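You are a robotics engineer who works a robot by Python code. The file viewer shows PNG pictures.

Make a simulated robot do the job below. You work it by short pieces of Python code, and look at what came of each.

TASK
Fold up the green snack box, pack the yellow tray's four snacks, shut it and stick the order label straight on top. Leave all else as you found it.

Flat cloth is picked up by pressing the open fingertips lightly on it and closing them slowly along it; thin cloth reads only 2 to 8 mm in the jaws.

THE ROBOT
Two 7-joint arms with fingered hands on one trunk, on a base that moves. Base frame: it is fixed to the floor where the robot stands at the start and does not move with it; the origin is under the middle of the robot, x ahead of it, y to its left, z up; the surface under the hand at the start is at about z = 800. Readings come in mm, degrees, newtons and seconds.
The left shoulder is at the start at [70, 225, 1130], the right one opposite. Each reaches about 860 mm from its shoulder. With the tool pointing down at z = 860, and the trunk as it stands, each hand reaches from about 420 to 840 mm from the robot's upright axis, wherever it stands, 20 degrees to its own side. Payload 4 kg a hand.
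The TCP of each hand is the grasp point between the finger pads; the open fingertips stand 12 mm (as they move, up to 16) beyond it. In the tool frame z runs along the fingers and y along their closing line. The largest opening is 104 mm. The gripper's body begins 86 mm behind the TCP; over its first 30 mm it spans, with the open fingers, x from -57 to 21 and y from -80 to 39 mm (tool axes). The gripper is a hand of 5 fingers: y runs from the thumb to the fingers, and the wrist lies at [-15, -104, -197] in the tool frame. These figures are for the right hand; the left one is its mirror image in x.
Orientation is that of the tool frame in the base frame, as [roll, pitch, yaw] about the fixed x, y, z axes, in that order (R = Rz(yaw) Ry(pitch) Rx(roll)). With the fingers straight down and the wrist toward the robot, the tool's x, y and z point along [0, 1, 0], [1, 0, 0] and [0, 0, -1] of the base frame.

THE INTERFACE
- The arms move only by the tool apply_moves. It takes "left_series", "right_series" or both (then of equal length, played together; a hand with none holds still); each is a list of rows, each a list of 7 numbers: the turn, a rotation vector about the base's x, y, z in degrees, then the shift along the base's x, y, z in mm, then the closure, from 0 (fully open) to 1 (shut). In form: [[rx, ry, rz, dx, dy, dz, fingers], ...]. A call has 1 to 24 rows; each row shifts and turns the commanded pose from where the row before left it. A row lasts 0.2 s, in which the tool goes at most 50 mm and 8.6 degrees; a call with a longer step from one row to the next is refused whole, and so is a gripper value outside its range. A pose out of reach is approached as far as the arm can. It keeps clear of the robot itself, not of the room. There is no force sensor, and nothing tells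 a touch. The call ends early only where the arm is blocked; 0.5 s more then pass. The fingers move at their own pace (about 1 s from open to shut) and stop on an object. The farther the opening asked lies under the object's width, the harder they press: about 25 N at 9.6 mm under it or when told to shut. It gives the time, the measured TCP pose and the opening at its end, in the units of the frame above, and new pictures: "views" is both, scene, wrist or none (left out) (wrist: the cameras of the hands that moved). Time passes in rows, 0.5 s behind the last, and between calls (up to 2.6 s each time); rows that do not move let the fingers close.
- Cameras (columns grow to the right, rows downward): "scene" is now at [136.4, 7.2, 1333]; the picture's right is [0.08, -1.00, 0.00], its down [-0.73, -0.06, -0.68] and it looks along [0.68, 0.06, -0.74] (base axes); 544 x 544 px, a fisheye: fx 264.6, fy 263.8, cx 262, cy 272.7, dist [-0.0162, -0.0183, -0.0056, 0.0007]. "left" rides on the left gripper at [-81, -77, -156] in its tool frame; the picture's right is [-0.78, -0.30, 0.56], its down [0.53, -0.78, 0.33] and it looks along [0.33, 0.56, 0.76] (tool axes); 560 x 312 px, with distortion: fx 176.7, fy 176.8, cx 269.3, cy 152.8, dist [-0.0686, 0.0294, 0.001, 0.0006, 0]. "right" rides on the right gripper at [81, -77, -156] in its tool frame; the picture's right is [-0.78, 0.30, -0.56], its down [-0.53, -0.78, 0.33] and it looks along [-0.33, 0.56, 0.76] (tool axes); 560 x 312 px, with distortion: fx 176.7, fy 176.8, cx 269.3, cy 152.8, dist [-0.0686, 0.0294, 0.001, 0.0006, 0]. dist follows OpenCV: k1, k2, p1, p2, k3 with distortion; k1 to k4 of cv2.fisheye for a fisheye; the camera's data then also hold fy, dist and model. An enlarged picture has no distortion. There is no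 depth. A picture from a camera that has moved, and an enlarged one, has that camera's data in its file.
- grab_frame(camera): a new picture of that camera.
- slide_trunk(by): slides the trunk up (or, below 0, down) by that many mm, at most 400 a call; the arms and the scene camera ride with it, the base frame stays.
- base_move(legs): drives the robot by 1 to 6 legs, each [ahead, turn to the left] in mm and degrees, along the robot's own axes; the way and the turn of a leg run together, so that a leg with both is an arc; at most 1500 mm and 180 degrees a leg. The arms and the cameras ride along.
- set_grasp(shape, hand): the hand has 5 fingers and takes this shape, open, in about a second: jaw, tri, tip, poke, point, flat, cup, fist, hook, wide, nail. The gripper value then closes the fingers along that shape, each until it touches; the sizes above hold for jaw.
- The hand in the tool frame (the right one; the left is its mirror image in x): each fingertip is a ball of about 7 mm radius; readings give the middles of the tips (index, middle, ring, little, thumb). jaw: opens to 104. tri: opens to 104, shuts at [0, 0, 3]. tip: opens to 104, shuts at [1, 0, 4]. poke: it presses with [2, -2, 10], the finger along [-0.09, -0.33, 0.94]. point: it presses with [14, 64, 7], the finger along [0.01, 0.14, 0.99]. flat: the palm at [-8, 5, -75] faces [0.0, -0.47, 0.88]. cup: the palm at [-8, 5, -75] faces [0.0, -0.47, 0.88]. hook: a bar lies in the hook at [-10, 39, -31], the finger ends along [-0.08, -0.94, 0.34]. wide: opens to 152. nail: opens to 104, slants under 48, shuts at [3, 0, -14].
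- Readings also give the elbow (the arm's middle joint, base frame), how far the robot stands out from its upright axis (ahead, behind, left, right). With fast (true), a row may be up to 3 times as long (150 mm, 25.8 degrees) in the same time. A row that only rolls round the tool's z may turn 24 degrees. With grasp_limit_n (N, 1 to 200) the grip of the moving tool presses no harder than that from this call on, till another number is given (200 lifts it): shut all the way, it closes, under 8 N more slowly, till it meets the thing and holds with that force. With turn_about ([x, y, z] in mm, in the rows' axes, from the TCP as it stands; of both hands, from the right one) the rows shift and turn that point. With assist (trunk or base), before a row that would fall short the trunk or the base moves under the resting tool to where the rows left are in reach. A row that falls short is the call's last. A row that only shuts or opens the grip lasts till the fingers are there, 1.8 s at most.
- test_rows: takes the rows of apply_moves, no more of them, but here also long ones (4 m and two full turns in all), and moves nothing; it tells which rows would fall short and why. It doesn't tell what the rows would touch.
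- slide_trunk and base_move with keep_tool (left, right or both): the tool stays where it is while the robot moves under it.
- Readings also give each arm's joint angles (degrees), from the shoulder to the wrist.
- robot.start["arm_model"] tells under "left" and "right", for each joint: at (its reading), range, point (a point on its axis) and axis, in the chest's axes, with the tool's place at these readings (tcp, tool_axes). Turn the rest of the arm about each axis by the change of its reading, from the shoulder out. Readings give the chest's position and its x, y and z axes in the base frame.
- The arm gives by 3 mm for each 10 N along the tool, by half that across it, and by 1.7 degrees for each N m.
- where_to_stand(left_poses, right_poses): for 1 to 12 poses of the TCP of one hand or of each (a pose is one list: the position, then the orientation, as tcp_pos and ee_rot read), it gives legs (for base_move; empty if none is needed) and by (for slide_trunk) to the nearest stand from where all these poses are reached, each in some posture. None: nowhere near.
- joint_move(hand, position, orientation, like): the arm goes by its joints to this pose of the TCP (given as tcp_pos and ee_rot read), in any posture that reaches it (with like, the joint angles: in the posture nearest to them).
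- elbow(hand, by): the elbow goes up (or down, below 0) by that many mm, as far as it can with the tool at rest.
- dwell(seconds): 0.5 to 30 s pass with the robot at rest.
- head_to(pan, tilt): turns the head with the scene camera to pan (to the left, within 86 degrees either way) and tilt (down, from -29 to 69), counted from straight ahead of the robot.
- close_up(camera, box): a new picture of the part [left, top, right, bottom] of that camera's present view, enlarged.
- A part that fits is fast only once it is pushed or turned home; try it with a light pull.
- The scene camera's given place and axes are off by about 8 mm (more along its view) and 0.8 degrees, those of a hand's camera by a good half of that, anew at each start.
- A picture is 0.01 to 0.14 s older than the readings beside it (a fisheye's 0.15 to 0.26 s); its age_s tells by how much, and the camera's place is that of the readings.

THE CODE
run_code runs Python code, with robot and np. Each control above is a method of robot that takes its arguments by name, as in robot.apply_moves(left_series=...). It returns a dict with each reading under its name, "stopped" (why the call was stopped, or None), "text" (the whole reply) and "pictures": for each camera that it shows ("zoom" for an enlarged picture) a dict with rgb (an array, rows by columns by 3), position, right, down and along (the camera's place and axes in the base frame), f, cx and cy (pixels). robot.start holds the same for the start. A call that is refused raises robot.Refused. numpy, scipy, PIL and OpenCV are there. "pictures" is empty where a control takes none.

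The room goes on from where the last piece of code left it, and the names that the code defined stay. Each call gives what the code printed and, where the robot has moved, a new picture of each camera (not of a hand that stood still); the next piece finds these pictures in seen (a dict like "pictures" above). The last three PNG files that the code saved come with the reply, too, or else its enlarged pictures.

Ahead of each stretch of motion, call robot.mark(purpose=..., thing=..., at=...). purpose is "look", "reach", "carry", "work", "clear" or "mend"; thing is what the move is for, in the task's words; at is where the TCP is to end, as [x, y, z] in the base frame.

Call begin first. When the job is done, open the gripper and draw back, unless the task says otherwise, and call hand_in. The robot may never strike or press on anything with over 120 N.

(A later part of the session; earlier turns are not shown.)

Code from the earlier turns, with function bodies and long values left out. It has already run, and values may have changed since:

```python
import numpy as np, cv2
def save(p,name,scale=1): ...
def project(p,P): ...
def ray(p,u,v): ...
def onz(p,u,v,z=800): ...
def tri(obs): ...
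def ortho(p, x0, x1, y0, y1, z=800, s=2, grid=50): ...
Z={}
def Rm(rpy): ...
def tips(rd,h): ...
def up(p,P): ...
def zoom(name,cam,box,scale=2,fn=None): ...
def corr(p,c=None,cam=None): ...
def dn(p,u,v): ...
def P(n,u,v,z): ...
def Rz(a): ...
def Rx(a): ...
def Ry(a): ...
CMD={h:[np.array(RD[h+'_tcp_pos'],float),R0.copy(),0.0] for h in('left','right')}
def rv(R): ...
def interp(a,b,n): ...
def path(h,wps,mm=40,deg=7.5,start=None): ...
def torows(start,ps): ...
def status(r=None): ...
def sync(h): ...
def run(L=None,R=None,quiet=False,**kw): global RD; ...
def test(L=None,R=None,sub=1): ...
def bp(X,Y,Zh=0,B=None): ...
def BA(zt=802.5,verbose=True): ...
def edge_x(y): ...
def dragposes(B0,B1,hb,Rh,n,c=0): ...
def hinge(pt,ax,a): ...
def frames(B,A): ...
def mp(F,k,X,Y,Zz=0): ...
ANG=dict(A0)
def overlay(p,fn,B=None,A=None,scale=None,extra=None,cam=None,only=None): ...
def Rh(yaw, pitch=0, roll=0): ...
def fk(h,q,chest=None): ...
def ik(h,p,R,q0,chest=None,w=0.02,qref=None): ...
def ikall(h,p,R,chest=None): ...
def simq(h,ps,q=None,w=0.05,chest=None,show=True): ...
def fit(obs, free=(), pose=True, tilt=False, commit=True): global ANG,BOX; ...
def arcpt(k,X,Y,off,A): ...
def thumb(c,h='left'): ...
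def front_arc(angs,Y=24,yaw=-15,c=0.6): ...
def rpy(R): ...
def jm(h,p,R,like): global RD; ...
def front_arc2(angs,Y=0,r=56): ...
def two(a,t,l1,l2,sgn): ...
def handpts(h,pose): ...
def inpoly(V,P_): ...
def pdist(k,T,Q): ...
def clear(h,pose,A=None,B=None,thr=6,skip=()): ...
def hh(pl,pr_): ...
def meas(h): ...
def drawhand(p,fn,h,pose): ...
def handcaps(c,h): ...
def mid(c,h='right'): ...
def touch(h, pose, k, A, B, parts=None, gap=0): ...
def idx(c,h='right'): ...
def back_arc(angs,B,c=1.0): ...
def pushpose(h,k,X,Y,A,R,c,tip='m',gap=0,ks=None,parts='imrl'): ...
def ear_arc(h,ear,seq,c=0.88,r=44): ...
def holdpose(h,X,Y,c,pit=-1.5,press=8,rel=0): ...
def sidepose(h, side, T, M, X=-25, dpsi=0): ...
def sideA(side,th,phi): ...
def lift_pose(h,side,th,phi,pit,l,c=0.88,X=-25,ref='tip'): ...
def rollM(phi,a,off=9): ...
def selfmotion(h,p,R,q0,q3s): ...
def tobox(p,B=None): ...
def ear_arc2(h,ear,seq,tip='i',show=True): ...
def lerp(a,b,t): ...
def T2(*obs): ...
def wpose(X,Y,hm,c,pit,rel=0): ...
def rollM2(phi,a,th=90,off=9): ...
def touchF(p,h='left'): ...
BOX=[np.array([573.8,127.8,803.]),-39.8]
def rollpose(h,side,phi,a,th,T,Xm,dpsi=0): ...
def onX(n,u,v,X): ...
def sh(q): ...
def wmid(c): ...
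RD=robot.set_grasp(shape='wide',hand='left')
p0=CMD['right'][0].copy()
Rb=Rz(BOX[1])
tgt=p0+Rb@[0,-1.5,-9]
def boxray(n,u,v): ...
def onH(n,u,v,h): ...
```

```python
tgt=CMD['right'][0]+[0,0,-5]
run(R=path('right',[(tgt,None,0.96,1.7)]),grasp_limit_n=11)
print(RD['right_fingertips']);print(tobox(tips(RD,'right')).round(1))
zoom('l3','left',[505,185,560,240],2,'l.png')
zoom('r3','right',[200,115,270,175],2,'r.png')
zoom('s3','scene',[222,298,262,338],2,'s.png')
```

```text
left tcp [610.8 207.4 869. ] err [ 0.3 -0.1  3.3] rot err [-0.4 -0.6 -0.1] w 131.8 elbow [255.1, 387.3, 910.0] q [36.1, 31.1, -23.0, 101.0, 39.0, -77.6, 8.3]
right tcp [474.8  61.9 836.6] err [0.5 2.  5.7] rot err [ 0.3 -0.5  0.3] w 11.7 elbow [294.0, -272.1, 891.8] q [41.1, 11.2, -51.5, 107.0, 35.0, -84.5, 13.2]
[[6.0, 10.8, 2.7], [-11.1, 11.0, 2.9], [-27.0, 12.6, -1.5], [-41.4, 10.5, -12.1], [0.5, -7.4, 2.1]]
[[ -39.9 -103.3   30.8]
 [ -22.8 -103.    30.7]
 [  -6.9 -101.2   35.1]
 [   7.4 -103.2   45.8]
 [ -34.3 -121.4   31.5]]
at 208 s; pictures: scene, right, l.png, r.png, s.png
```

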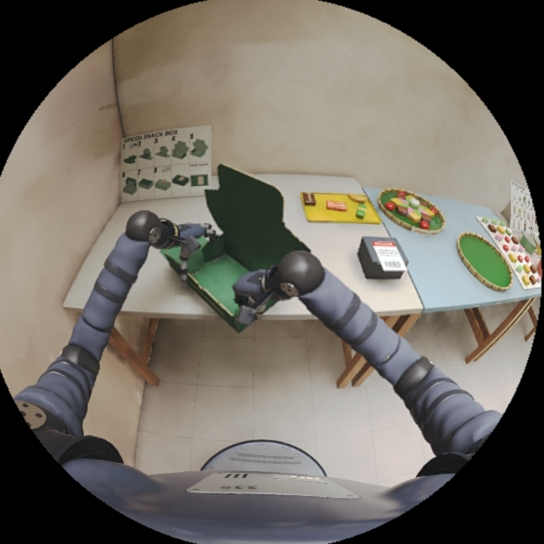

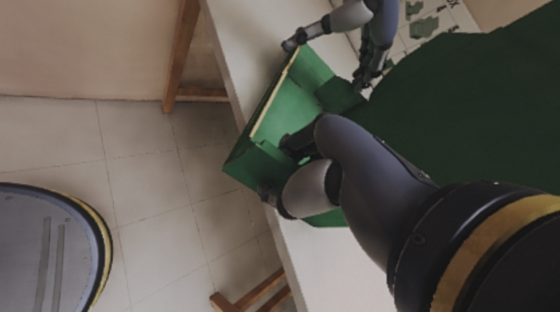

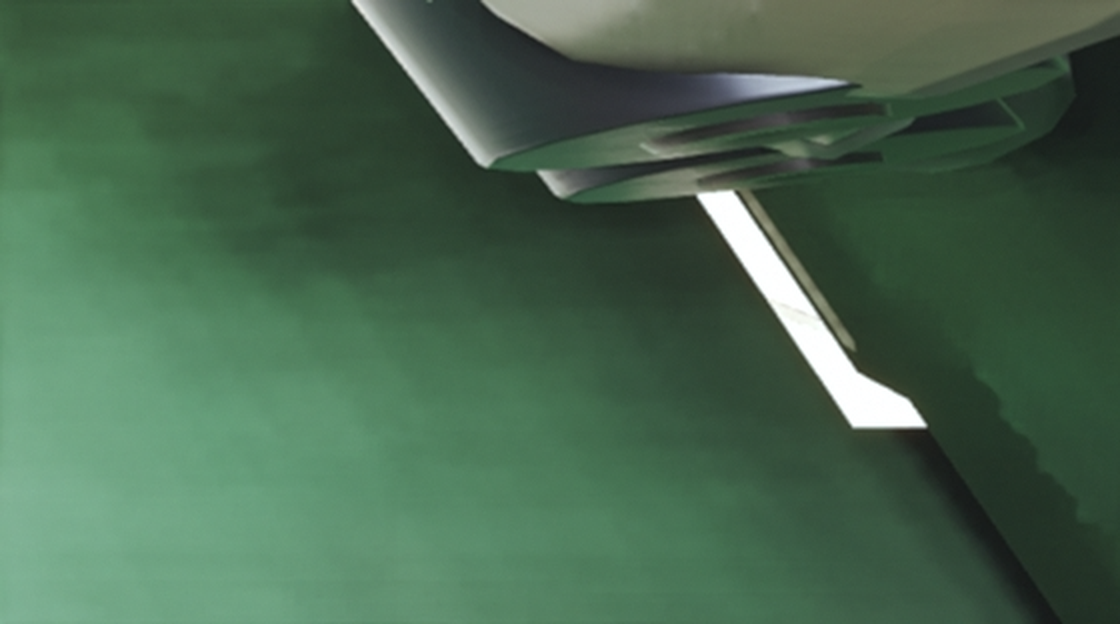

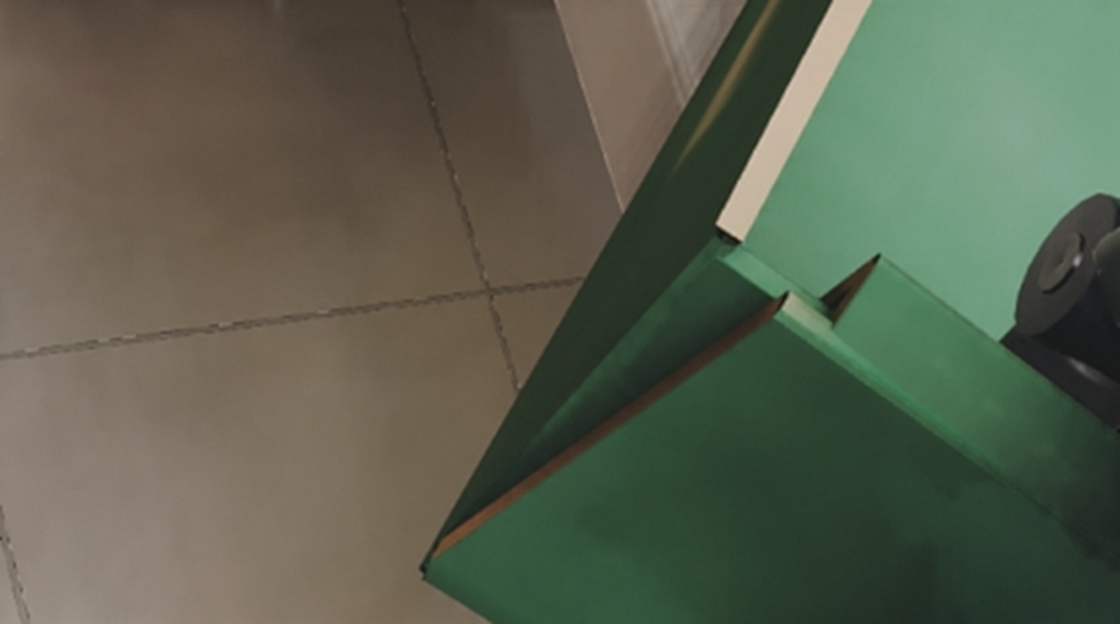

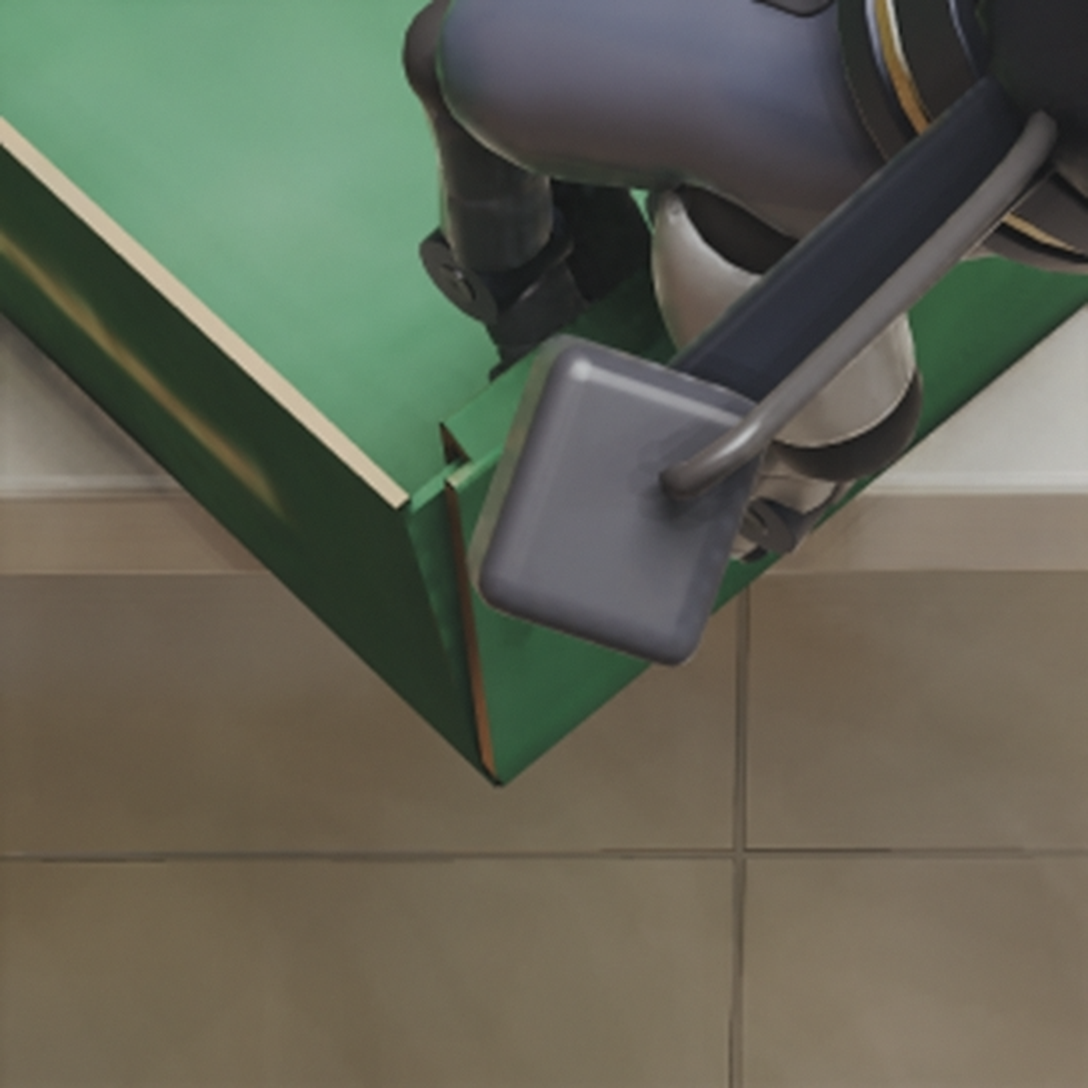

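```python
BOX=[BOX[0]+Rz(BOX[1])@[0,2,0],BOX[1]]
ANG.update(F=86,B=90,SR=91,TR=55,IR=125,eFR=90,eBR=90)
cur=np.array(RD['right_tcp_pos']);hb=tobox(cur+[0,-1,-1.5]);print(hb)
Rrel=Rz(-BOX[1])@CMD['right'][1]
B1=[np.array([607.,40,803.]),-3.0]
drag=dragposes(BOX,B1,hb,Rrel,14,1.0)
l1=[CMD['left'][0]+[0,0,22],CMD['left'][1],0.1];l2=[CMD['left'][0]+[-20,4,58],Rh(-18,6),0.15];l3=[np.array([500.,170,935]),Rh(-10,8),0.25]
Lp=path('left',[tuple(l1)+(11,),tuple(l2)+(20,),tuple(l3)+(14,)])
g0=[bp(*hb),CMD['right'][1],1.0]
Rp=[g0]*4+drag
Lp+= [Lp[-1]]*(len(Rp)-len(Lp))
print([hh(a,b) for a,b in zip(Lp,Rp)][::2])
simq('right',drag[3::5])
robot.mark(purpose='carry',thing='green snack box: slide it onto the table',at=[float(v) for v in drag[-1][0]])
run(R=[g0],grasp_limit_n=200,quiet=True)
run(L=Lp,R=Rp[1:])
RD=robot.set_grasp(shape='jaw',hand='left');CMD['left'][2]=0.0
BOX=B1
print(RD['right_fingertips']);print(tobox(tips(RD,'right')).round(1))
zoom('s','scene',[170,190,370,390],2);overlay(Z['s'],'s.png')
zoom('l','left',[180,0,560,270],2);overlay(Z['l'],'l.png')
zoom('r2','right',[170,20,400,270],2);overlay(Z['r2'],'r.png')
```

```text
[ -33.23672994 -116.76902798   32.1       ]
['cam-palm 100', 'cam-palm 117', 't1-i1 137', 'cam-cam 138', 'i3-m1 139', 'i3-i1 138', 'i3-i1 141', 'i3-i1 159', 'i3-i1 177']
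0 [ 43.  17. -47. 103.  48. -81.  -3.] 0.0 [ 296. -306.  905.]
1 [ 46.  21. -42.  93.  63. -81. -26.] 0.0 [ 304. -328.  922.]
2 [ 51.  21. -40.  79.  73. -86. -50.] 0.0 [ 322. -329.  945.]
left tcp [500.5 170.1 937. ] err [0.5 0.1 2. ] rot err [ 0.3  0.1 -0.1] w 113.6 elbow [246.9, 389.4, 905.3] q [34.0, 31.4, -24.1, 130.1, 29.7, -100.4, 32.4]
right tcp [568.4 -74.  836.2] err [0.7 0.9 1.1] rot err [ 0.4 -0.2 -0.2] w 7.9 elbow [322.2, -337.7, 951.4] q [52.0, 22.0, -42.3, 79.3, 75.5, -84.4, -48.7]
[[6.2, 10.6, 2.8], [-10.9, 9.6, 3.5], [-27.4, 7.6, -1.1], [-41.3, 7.9, -13.9], [1.5, -7.4, 2.2]]
[[ -38.7 -105.4   30.3]
 [ -21.6 -106.4   29.6]
 [  -5.2 -108.4   34.3]
 [   8.7 -108.1   47.2]
 [ -34.1 -123.4   31.1]]
at 214 s; pictures: scene, right, left, s.png, l.png, r.png
```

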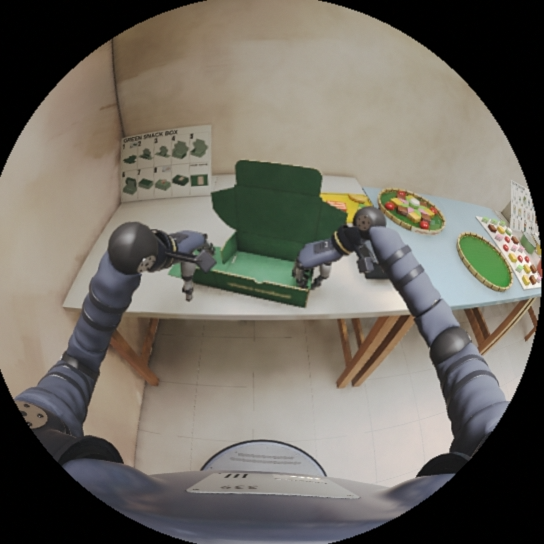

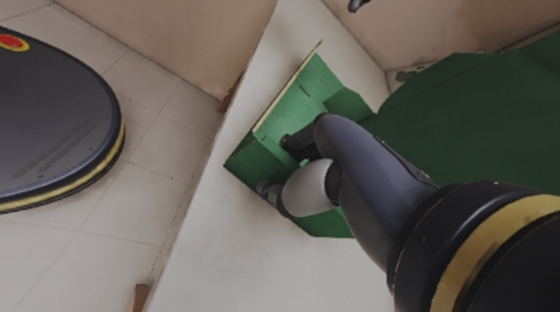

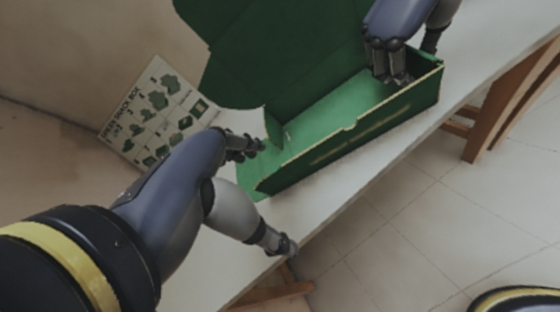

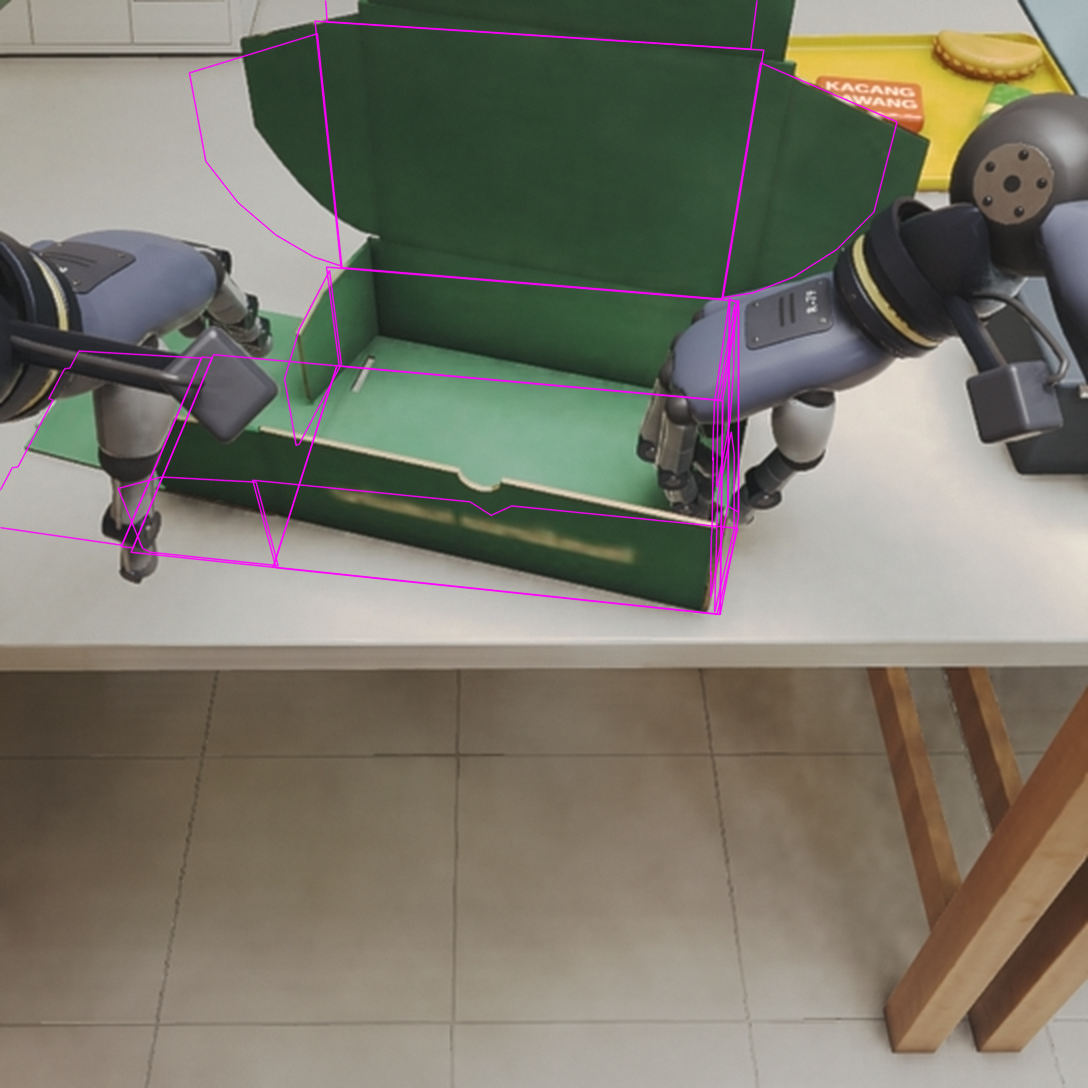

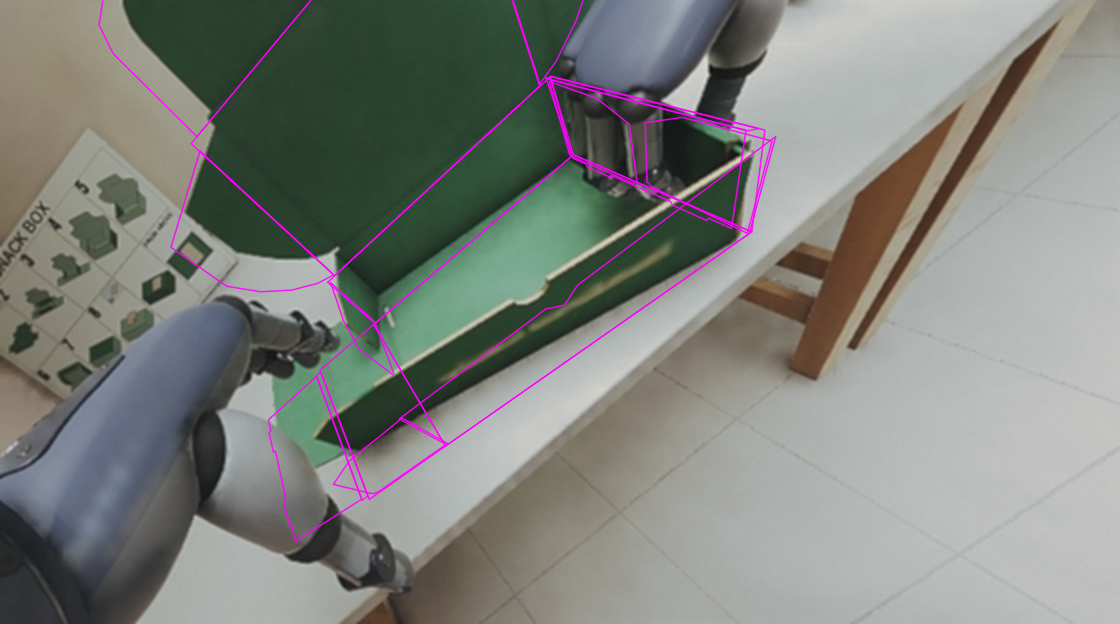

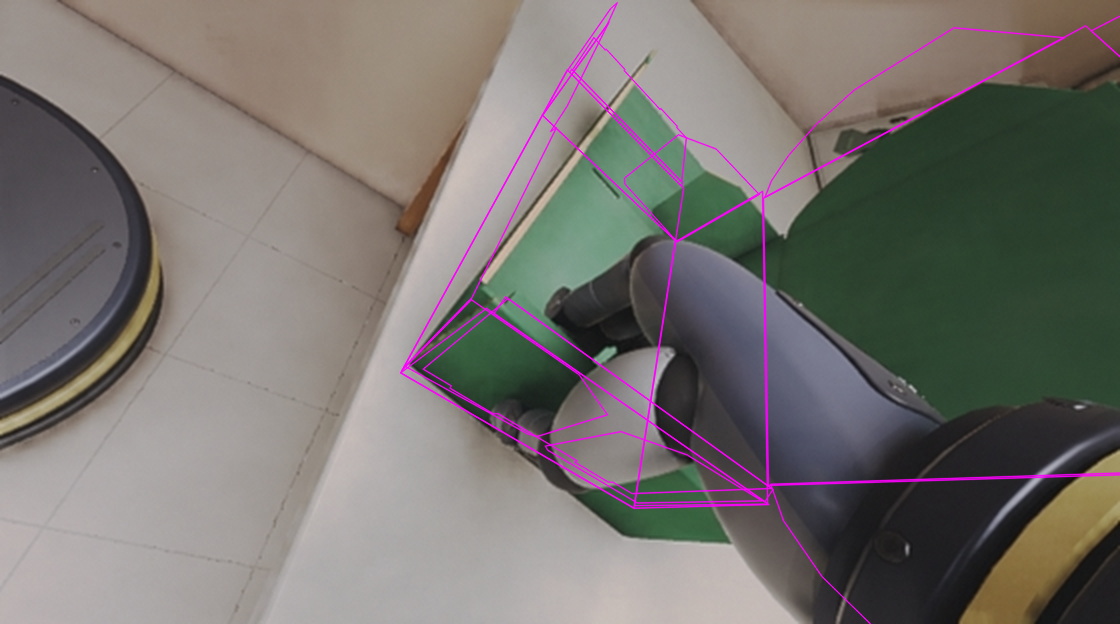

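```python
BOX=[np.array([622.,36,803.]),-11.0]
fit([('s',707,610,'base',-78,-117.5),('s',379,337,'base',78,116),('s',372,357,'base',57,111.5),('s',373,238,'B',155.5,116),('s',261,430,'F',-154.3,116),('s',459,470,'F',-154.3,10),('s',502,482,'F',-154.3,-10),('s',718,524,'F',-154.3,-116),('s',26,448,'IL',-70.5,279.5),('s',242,39,'dL',272,176),('s',929,140,'dR',272,-176),('s',309,402,'eBL',81,186),
('l',379,291,'base',78,116),('l',748,153,'F',-154.3,-116),('l',547,281,'F',-154.3,-10),('l',511,303,'F',-154.3,10),('l',336,250,'B',155.5,116),('l',316,435,'eFL',-136,188),
('r2',408,367,'base',-78,-117.5),('r2',624,537,'base',78,-117.5),('r2',485,281,'F',-154.3,-116),('r2',653,52,'eFL',-136,188),('r2',780,235,'B',155.5,116)],free=['F','B','eBL','lid'])
print(tobox(tips(RD,'right')).round(1))
overlay(Z['s'],'s.png')
zoom('l3','left',[395,25,460,100],2);overlay(Z['l3'],'l.png')
zoom('r3','right',[200,115,270,175],2,'r.png')
```

```text
box [623.5  33.5 803. ] [-11.6] {'F': np.float64(85.8), 'B': np.float64(92.3), 'eBL': np.float64(73.2), 'lid': np.float64(-2.9)} res [1.4 3.2 1.8 3.2 1.7 1.2 1.6 1.1 1.4 1.2 2.  1.4 4.3 7.7 2.  4.2 4.3 3.1 3.6 2.3 1.8 0.9 5.9]
[[ -40.1 -106.9   30.3]
 [ -23.  -105.4   29.6]
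 [  -6.4 -105.    34.3]
 [   7.2 -102.5   47.2]
 [ -32.8 -124.1   31.1]]
at 214 s; pictures: s.png, l.png, r.png
```

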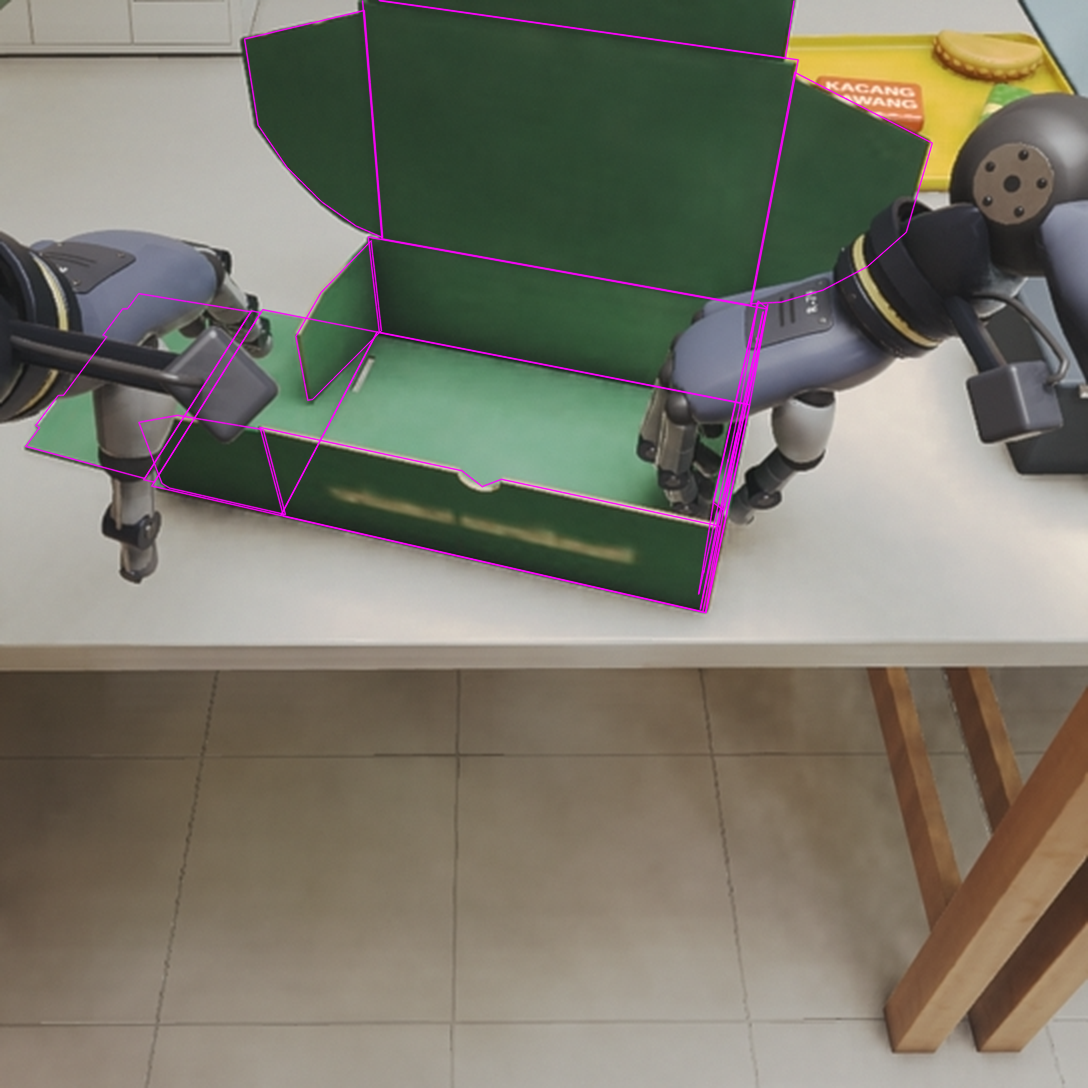

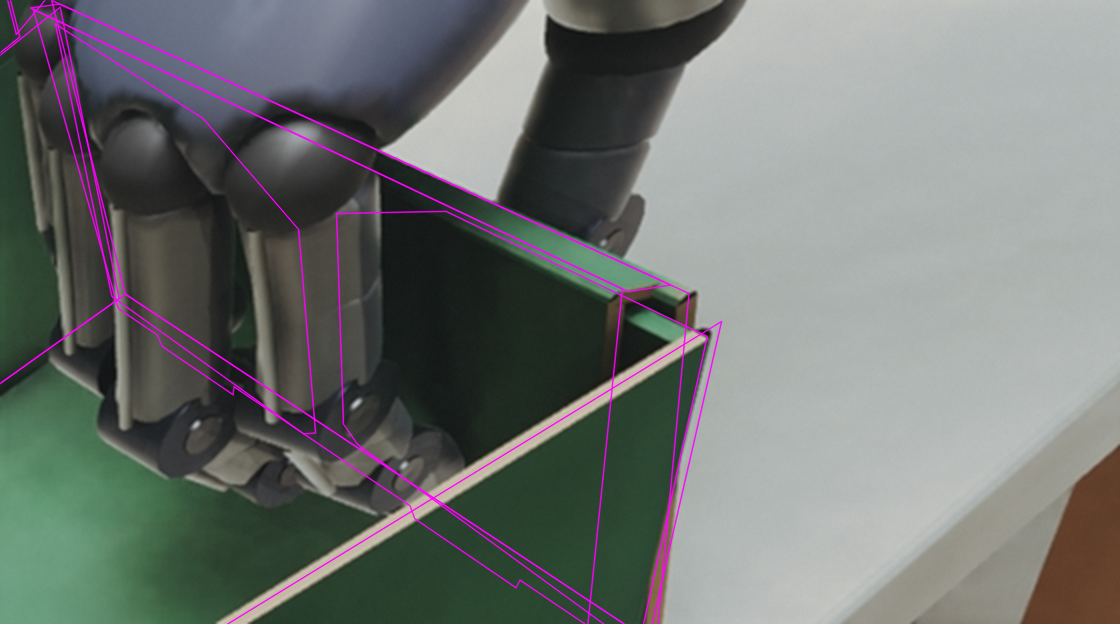

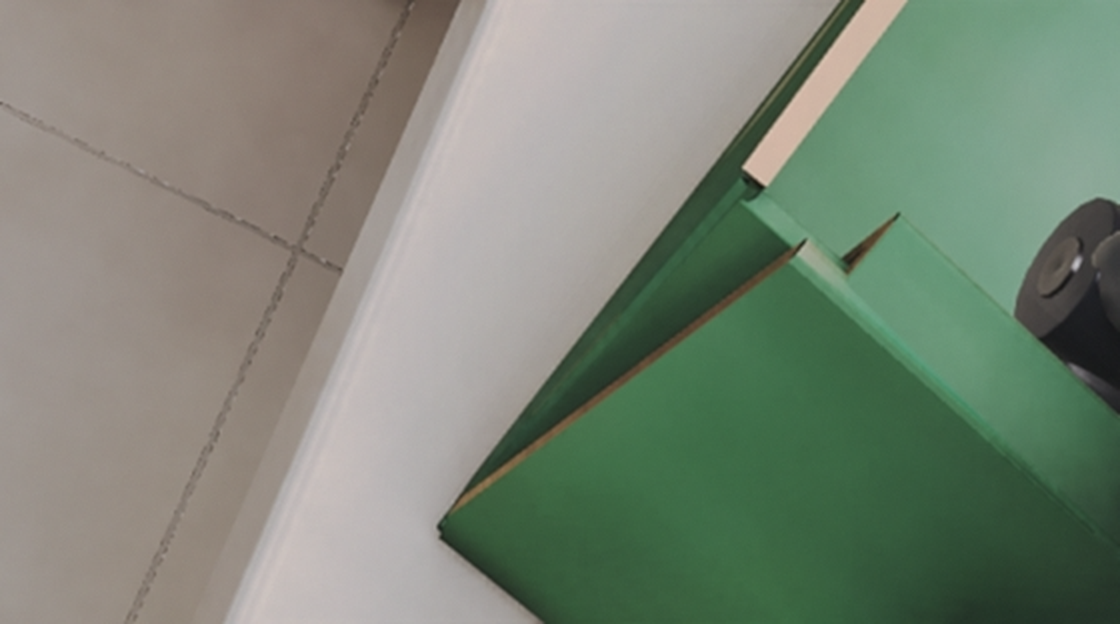

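```python
zoom('l4','left',[432,48,462,72],2,'l.png')
zoom('s3','scene',[290,275,330,315],2,'s.png')
print([tuple(sh(onX('r3',u,v,X))) for u,v,X in [(848,274,-74),(899,215,-74),(797,255,-78),(443,538,-78)]])
```

```text
[(np.float64(-4.0), np.float64(83.2)), (np.float64(0.9), np.float64(86.2)), (np.float64(-6.2), np.float64(83.7)), (np.float64(-12.3), np.float64(23.1))]
at 214 s; pictures: l.png, s.png
```

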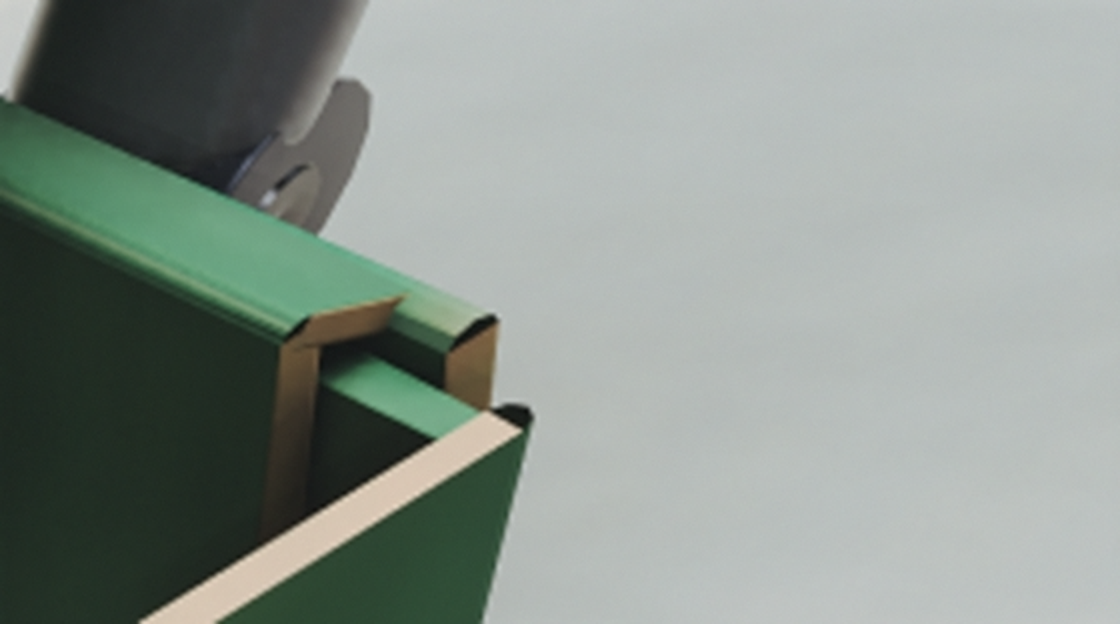

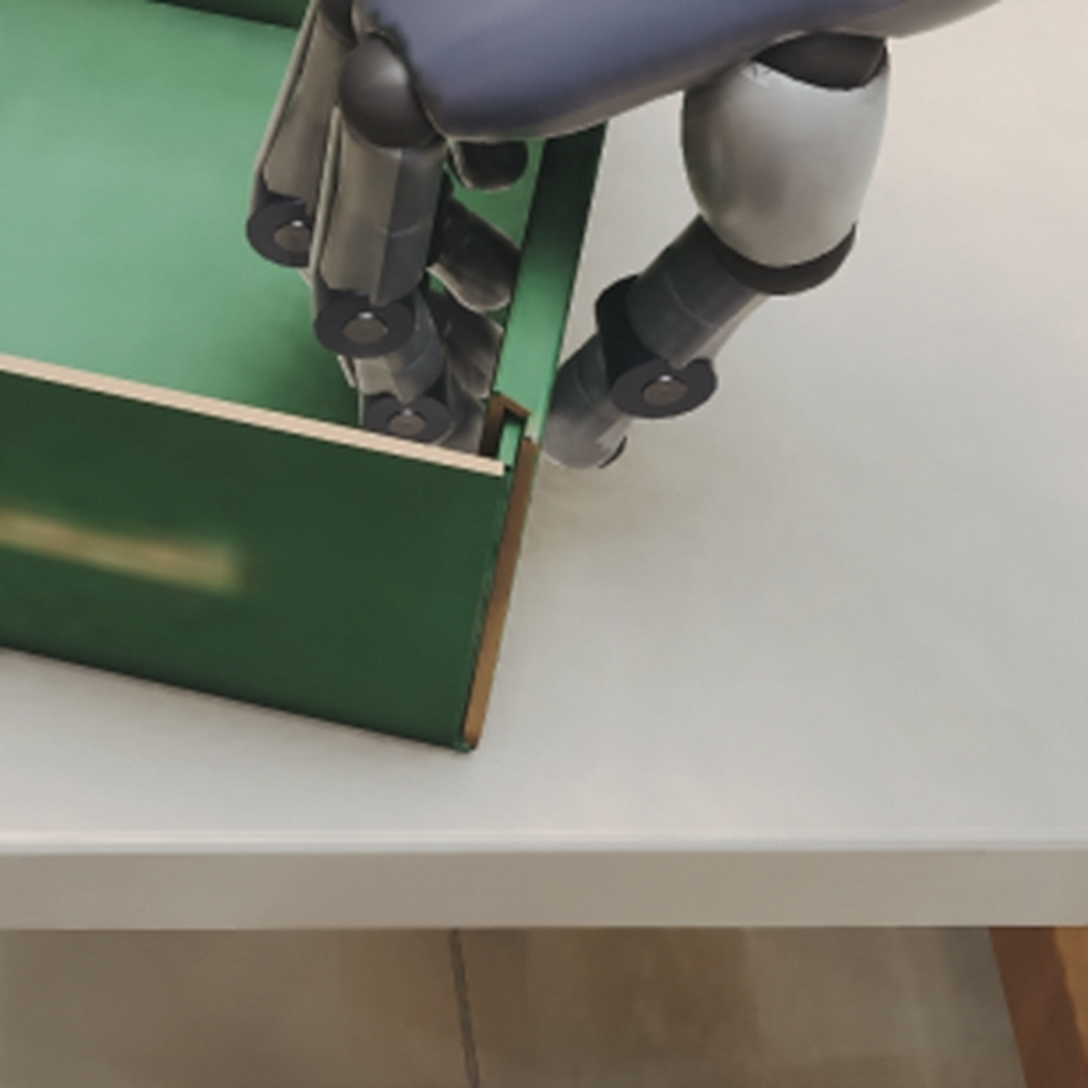

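```python
print([tuple(sh(onX('l4',u,v,-74))) for u,v in [(403,297),(308,322)]],[tuple(sh(onX('s3',u,v,-74))) for u,v in [(530,413),(500,393)]])
for nm,o in dict(c1=(('l4',403,297),('s3',530,413)),c2=(('l4',305,322),('s3',499,393)),top=(('l4',497,318),('s3',537,440)),F=(('l4',505,420),('s3',503,466))).items():
    X,e=T2(*o);print(nm,tobox(X).round(1),e)
Rr=[np.array(RD['right_tcp_pos']),Rm(RD['right_ee_rot']),0.95]
def tippose(h,X,Y,hm,c,pit,rel=0,roll=0):
    R=Rh(BOX[1]+rel,pit,roll);return [bp(X,Y,hm)-R@mid(c,h),R,c]
for X,c,pit,rel in[(-66,0.1,5,0),(-66,0.1,12,0),(-66,0.2,12,0),(-66,0.2,18,0),(-66,0.2,12,-12),(-66,0.2,12,12),(-68,0.15,12,-8)]:
    p=tippose('left',X,-111.5,91,c,pit,rel);print(X,c,pit,rel,hh(p,Rr),clear('left',p,thr=4));q=simq('left',[lerp(CMD['left'],p,0.5),p],show=False)[-1];print(q.round(),fk('left',q)[2][3].round())
```

```text
[(np.float64(2.1), np.float64(78.2)), (np.float64(7.0), np.float64(80.9))] [(np.float64(1.0), np.float64(78.1)), (np.float64(5.8), np.float64(81.1))]
c1 [ -72.7 -116.5   76.7] [0.0, 0.0]
c2 [ -72.4 -111.6   79.2] [0.0, 0.0]
top [ -76.8 -118.3   75.6] [0.1, 0.1]
F [ -82.6 -114.3   75. ] [0.2, 0.2]
-66 0.1 5 0 m2-palm -1 TR:m3(out)1 | IR:m3(in)2
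[  41.    1.  -53.  112.    5. -105.   46.] [297. 213. 892.]
-66 0.1 12 0 m2-palm 3 TR:m3(out)1 | IR:m3(in)2
[  38.    3.  -56.  116.   -2. -100.   47.] [281. 225. 877.]
-66 0.2 12 0 m2-palm 0 TR:m3(out)1 | IR:m3(in)2
[  38.    3.  -56.  115.   -2. -100.   47.] [283. 224. 878.]
-66 0.2 18 0 m2-palm 3 TR:m3(out)1 | IR:m3(in)2
[ 35.   4. -58. 117.  -9. -94.  48.] [267. 233. 866.]
-66 0.2 12 -12 r2-i1 -1 TR:m3(out)1 | IR:m3(in)2
[ 37.   8. -51. 117.   8. -92.  37.] [278. 254. 876.]
-66 0.2 12 12 m2-palm -0 TR:m3(out)1 | IR:m3(in)2
[  40.   -3.  -59.  109.  -10. -107.   56.] [288. 192. 885.]
-68 0.15 12 -8 r2-i1 3 TR:m3(out)1 | IR:m3(in)2
[ 37.   6. -53. 118.   4. -95.  40.] [277. 246. 875.]
at 214 s; pictures: none, as the robot has not moved
```

```python
c=0.1;pit=22
pp=lambda hm,X=-67.5: tippose('left',X,-111.3,hm,c,pit,-4)
for hm in(105,95,88,82): print(hm,hh(pp(hm),Rr),clear('left',pp(hm),thr=4))
pre=tippose('left',-84,-104,108,c,pit,-4)
via=tippose('left',-100,-20,128,c,16,-2)
ps=path('left',[tuple(via)+(40,),tuple(pre)+(30,),tuple(pp(97))+(10,),tuple(pp(89))+(5,)])
print([hh(x,Rr) for x in ps]);print([clear('left',x,thr=4) for x in ps])
simq('left',ps[::2]);r=test(L=ps)
```

```text
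105 r3-i1 4 
95 r3-i1 5 
88 r3-i1 5 SR:m3(in)3 | TR:m3(out)-2 | IR:m3(in)-1
82 r3-i1 6 eFR:m3(in)0 | SR:m3(in)-1 | TR:m3(in)-8 | IR:m3(in)-7
['i3-i1 149', 'i3-i1 116', 'i3-i1 86', 'i3-i1 59', 'i3-i1 38', 'i3-i1 27', 'r3-i1 19', 'r3-i1 14', 'r3-i1 9', 'r3-i1 5', 'r3-i1 5', 'r3-i1 5']
['', '', '', '', '', '', '', '', '', '', 'TR:m3(out)3 | IR:m3(in)3', 'TR:m3(out)-1 | IR:m3(in)-0']
0 [  33.   28.  -29.  132.   24. -100.   35.] 0.0 [247. 373. 894.]
1 [  33.   21.  -40.  134.   11. -100.   39.] 0.0 [255. 331. 878.]
2 [ 33.  14. -50. 131.  -0. -98.  42.] 0.0 [257. 292. 867.]
3 [ 32.   9. -58. 125. -10. -92.  46.] 0.0 [254. 260. 859.]
4 [ 33.   8. -58. 122. -10. -90.  46.] 0.0 [256. 257. 860.]
5 [ 32.   8. -59. 120. -10. -88.  47.] 0.0 [255. 256. 859.]
every row is in reach
left fingertips at the last pose, as now bent (base frame): [[536.0, -80.0, 896.0], [541.0, -63.0, 895.0], [544.0, -48.0, 899.0], [540.0, -30.0, 917.0], [430.0, -44.0, 853.0]]
at 214 s; pictures: scene
```

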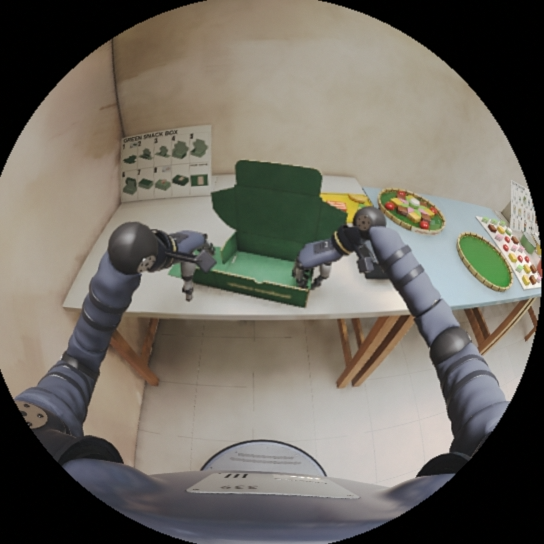

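```python
pp=lambda hm,X=-67.5: tippose('left',X,-111.3,hm,c,pit,4)
pre=tippose('left',-84,-104,108,c,pit,3);via=tippose('left',-100,-20,128,c,16,2)
ps=path('left',[tuple(via)+(42,),tuple(pre)+(30,),tuple(pp(97))+(10,),tuple(pp(90))+(5,)])
print(hh(pp(90),Rr))
robot.mark(purpose='reach',thing='green snack box: top of the right inner wall',at=[float(v) for v in ps[-1][0]])
run(L=ps)
print(tobox(tips(RD,'left')).round(1))
zoom('l3','left',[215,110,315,200],2,'l.png')
zoom('r3','right',[190,95,280,175],2,'r.png')
zoom('s3','scene',[270,255,340,325],2,'s.png')
```

```text
r3-i1 7
left tcp [483.3 -67.4 877.3] err [ 0.5 -1.3  0.9] rot err [0.1 0.3 0.3] w 95.3 elbow [264.3, 230.8, 861.6] q [34.0, 4.0, -62.0, 116.4, -16.6, -95.0, 53.0]
right tcp [568.3 -74.5 836.1] err [0.6 0.4 1. ] rot err [ 0.4 -0.1 -0.2] w 7.9 elbow [322.2, -337.7, 951.4] q [52.0, 22.1, -42.3, 79.3, 75.5, -84.5, -48.7]
[[ -67.6 -129.4   88.1]
 [ -66.  -111.8   90.5]
 [ -68.7  -96.5   94.9]
 [ -77.4  -81.5  109.8]
 [-166.3 -131.1   52. ]]
at 217 s; pictures: scene, left, l.png, r.png, s.png
```

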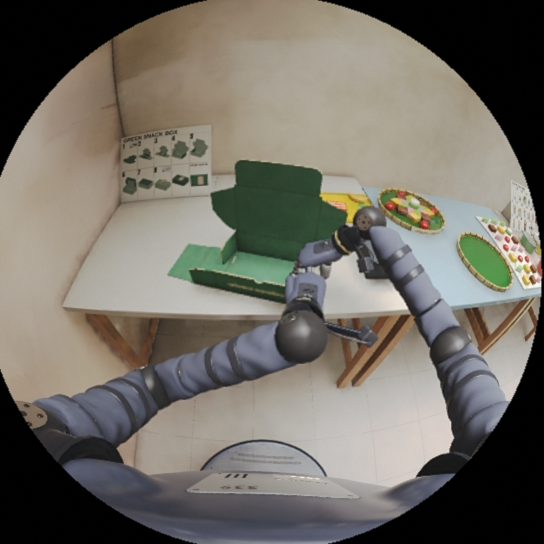

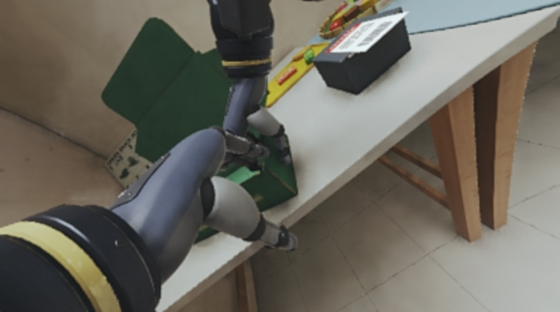

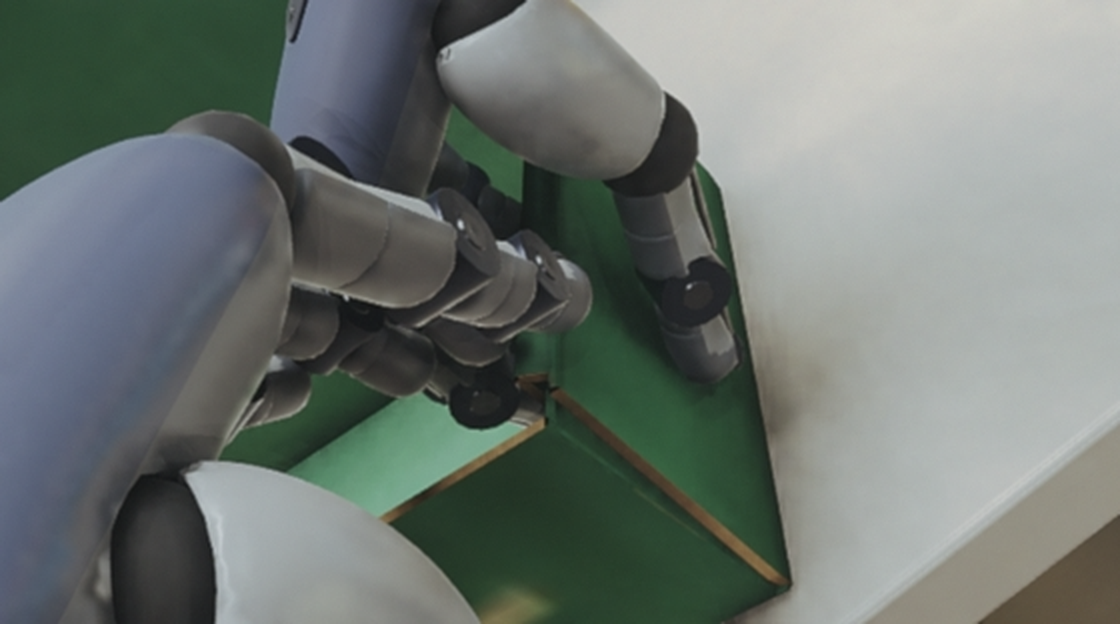

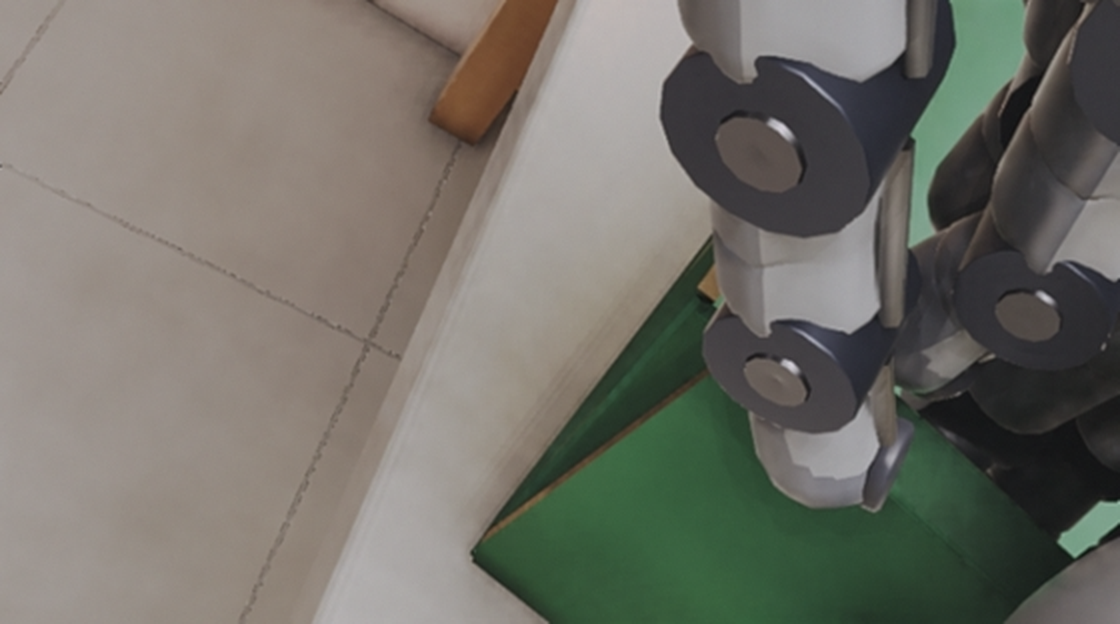

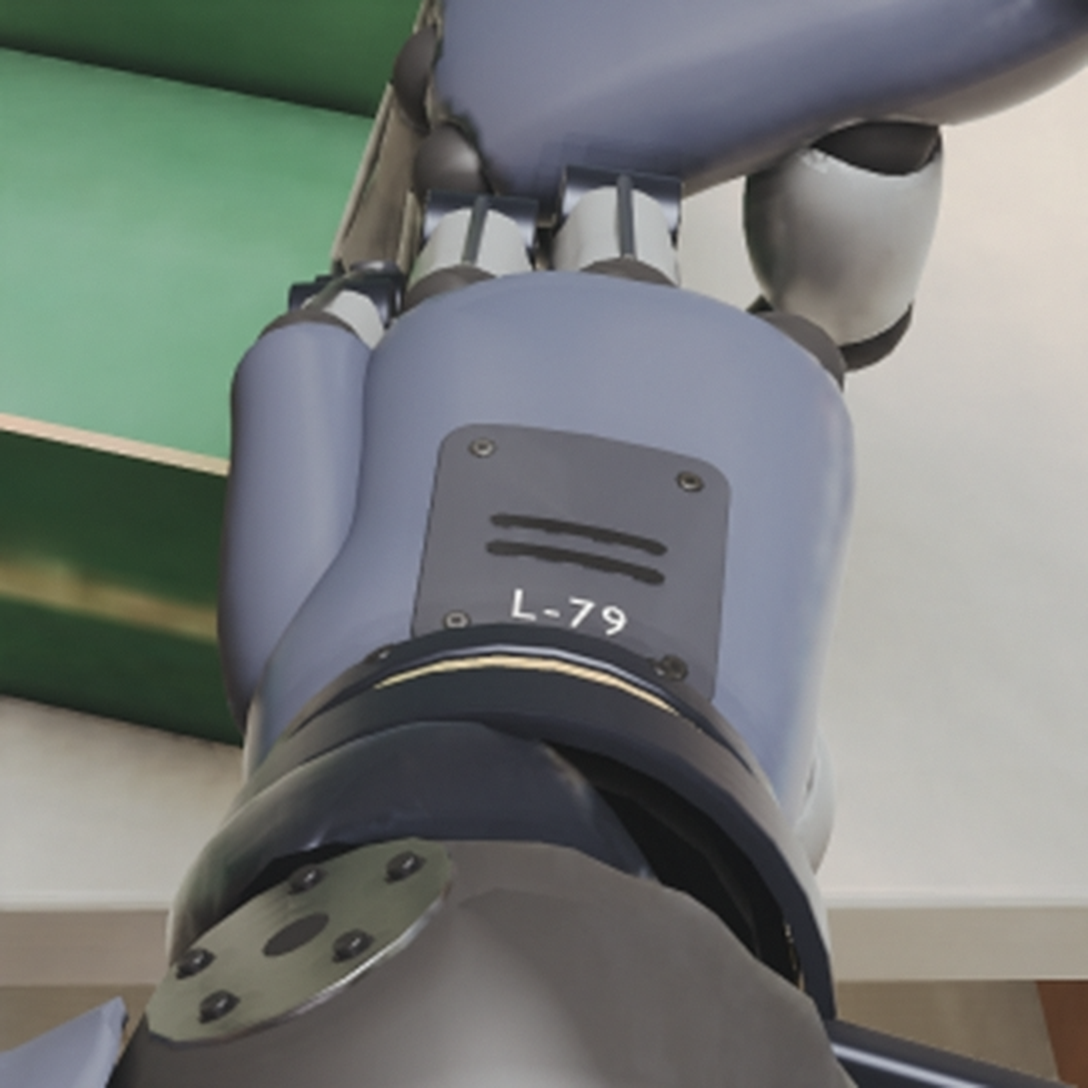

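```python
tg=tippose('left',-69,-110.5,73,c,pit,4)
robot.mark(purpose='work',thing='green snack box: press the right tabs into their slots',at=[float(v) for v in tg[0]])
run(L=path('left',[tuple(tg)+(3.5,)]))
print(RD['left_fingertips']);print(tobox(tips(RD,'left')).round(1));print(tobox(tips(RD,'right')).round(1))
zoom('l3','left',[240,135,290,180],2,'l.png')
zoom('r3','right',[200,105,300,195],2,'r.png')
```

```text
left tcp [481.8 -66.6 869.3] err [ 0.4 -1.6  9.9] rot err [-0.2 -1.8  0.2] w 96.1 elbow [256.2, 236.2, 855.0] q [32.5, 5.2, -63.4, 116.5, -19.3, -92.6, 54.5]
right tcp [568.  -74.5 836.1] err [0.3 0.4 1. ] rot err [ 0.3 -0.3 -0.3] w 7.9 elbow [322.2, -337.7, 951.4] q [52.0, 22.0, -42.3, 79.1, 75.4, -84.4, -48.8]
[[-6.0, 50.8, 5.4], [10.9, 58.5, 1.5], [26.9, 54.6, -0.4], [42.5, 53.1, -17.0], [0.8, -54.5, 2.9]]
[[ -69.8 -129.    81.9]
 [ -65.6 -111.7   88.5]
 [ -71.   -96.1   88.7]
 [ -80.2  -81.1  103.3]
 [-167.4 -129.3   41.7]]
[[ -40.4 -107.4   30.1]
 [ -22.6 -105.8   28.7]
 [  -7.1 -106.8   35.7]
 [   6.9 -103.1   47.1]
 [ -32.  -124.9   31.1]]
at 218 s; pictures: scene, left, l.png, r.png
```

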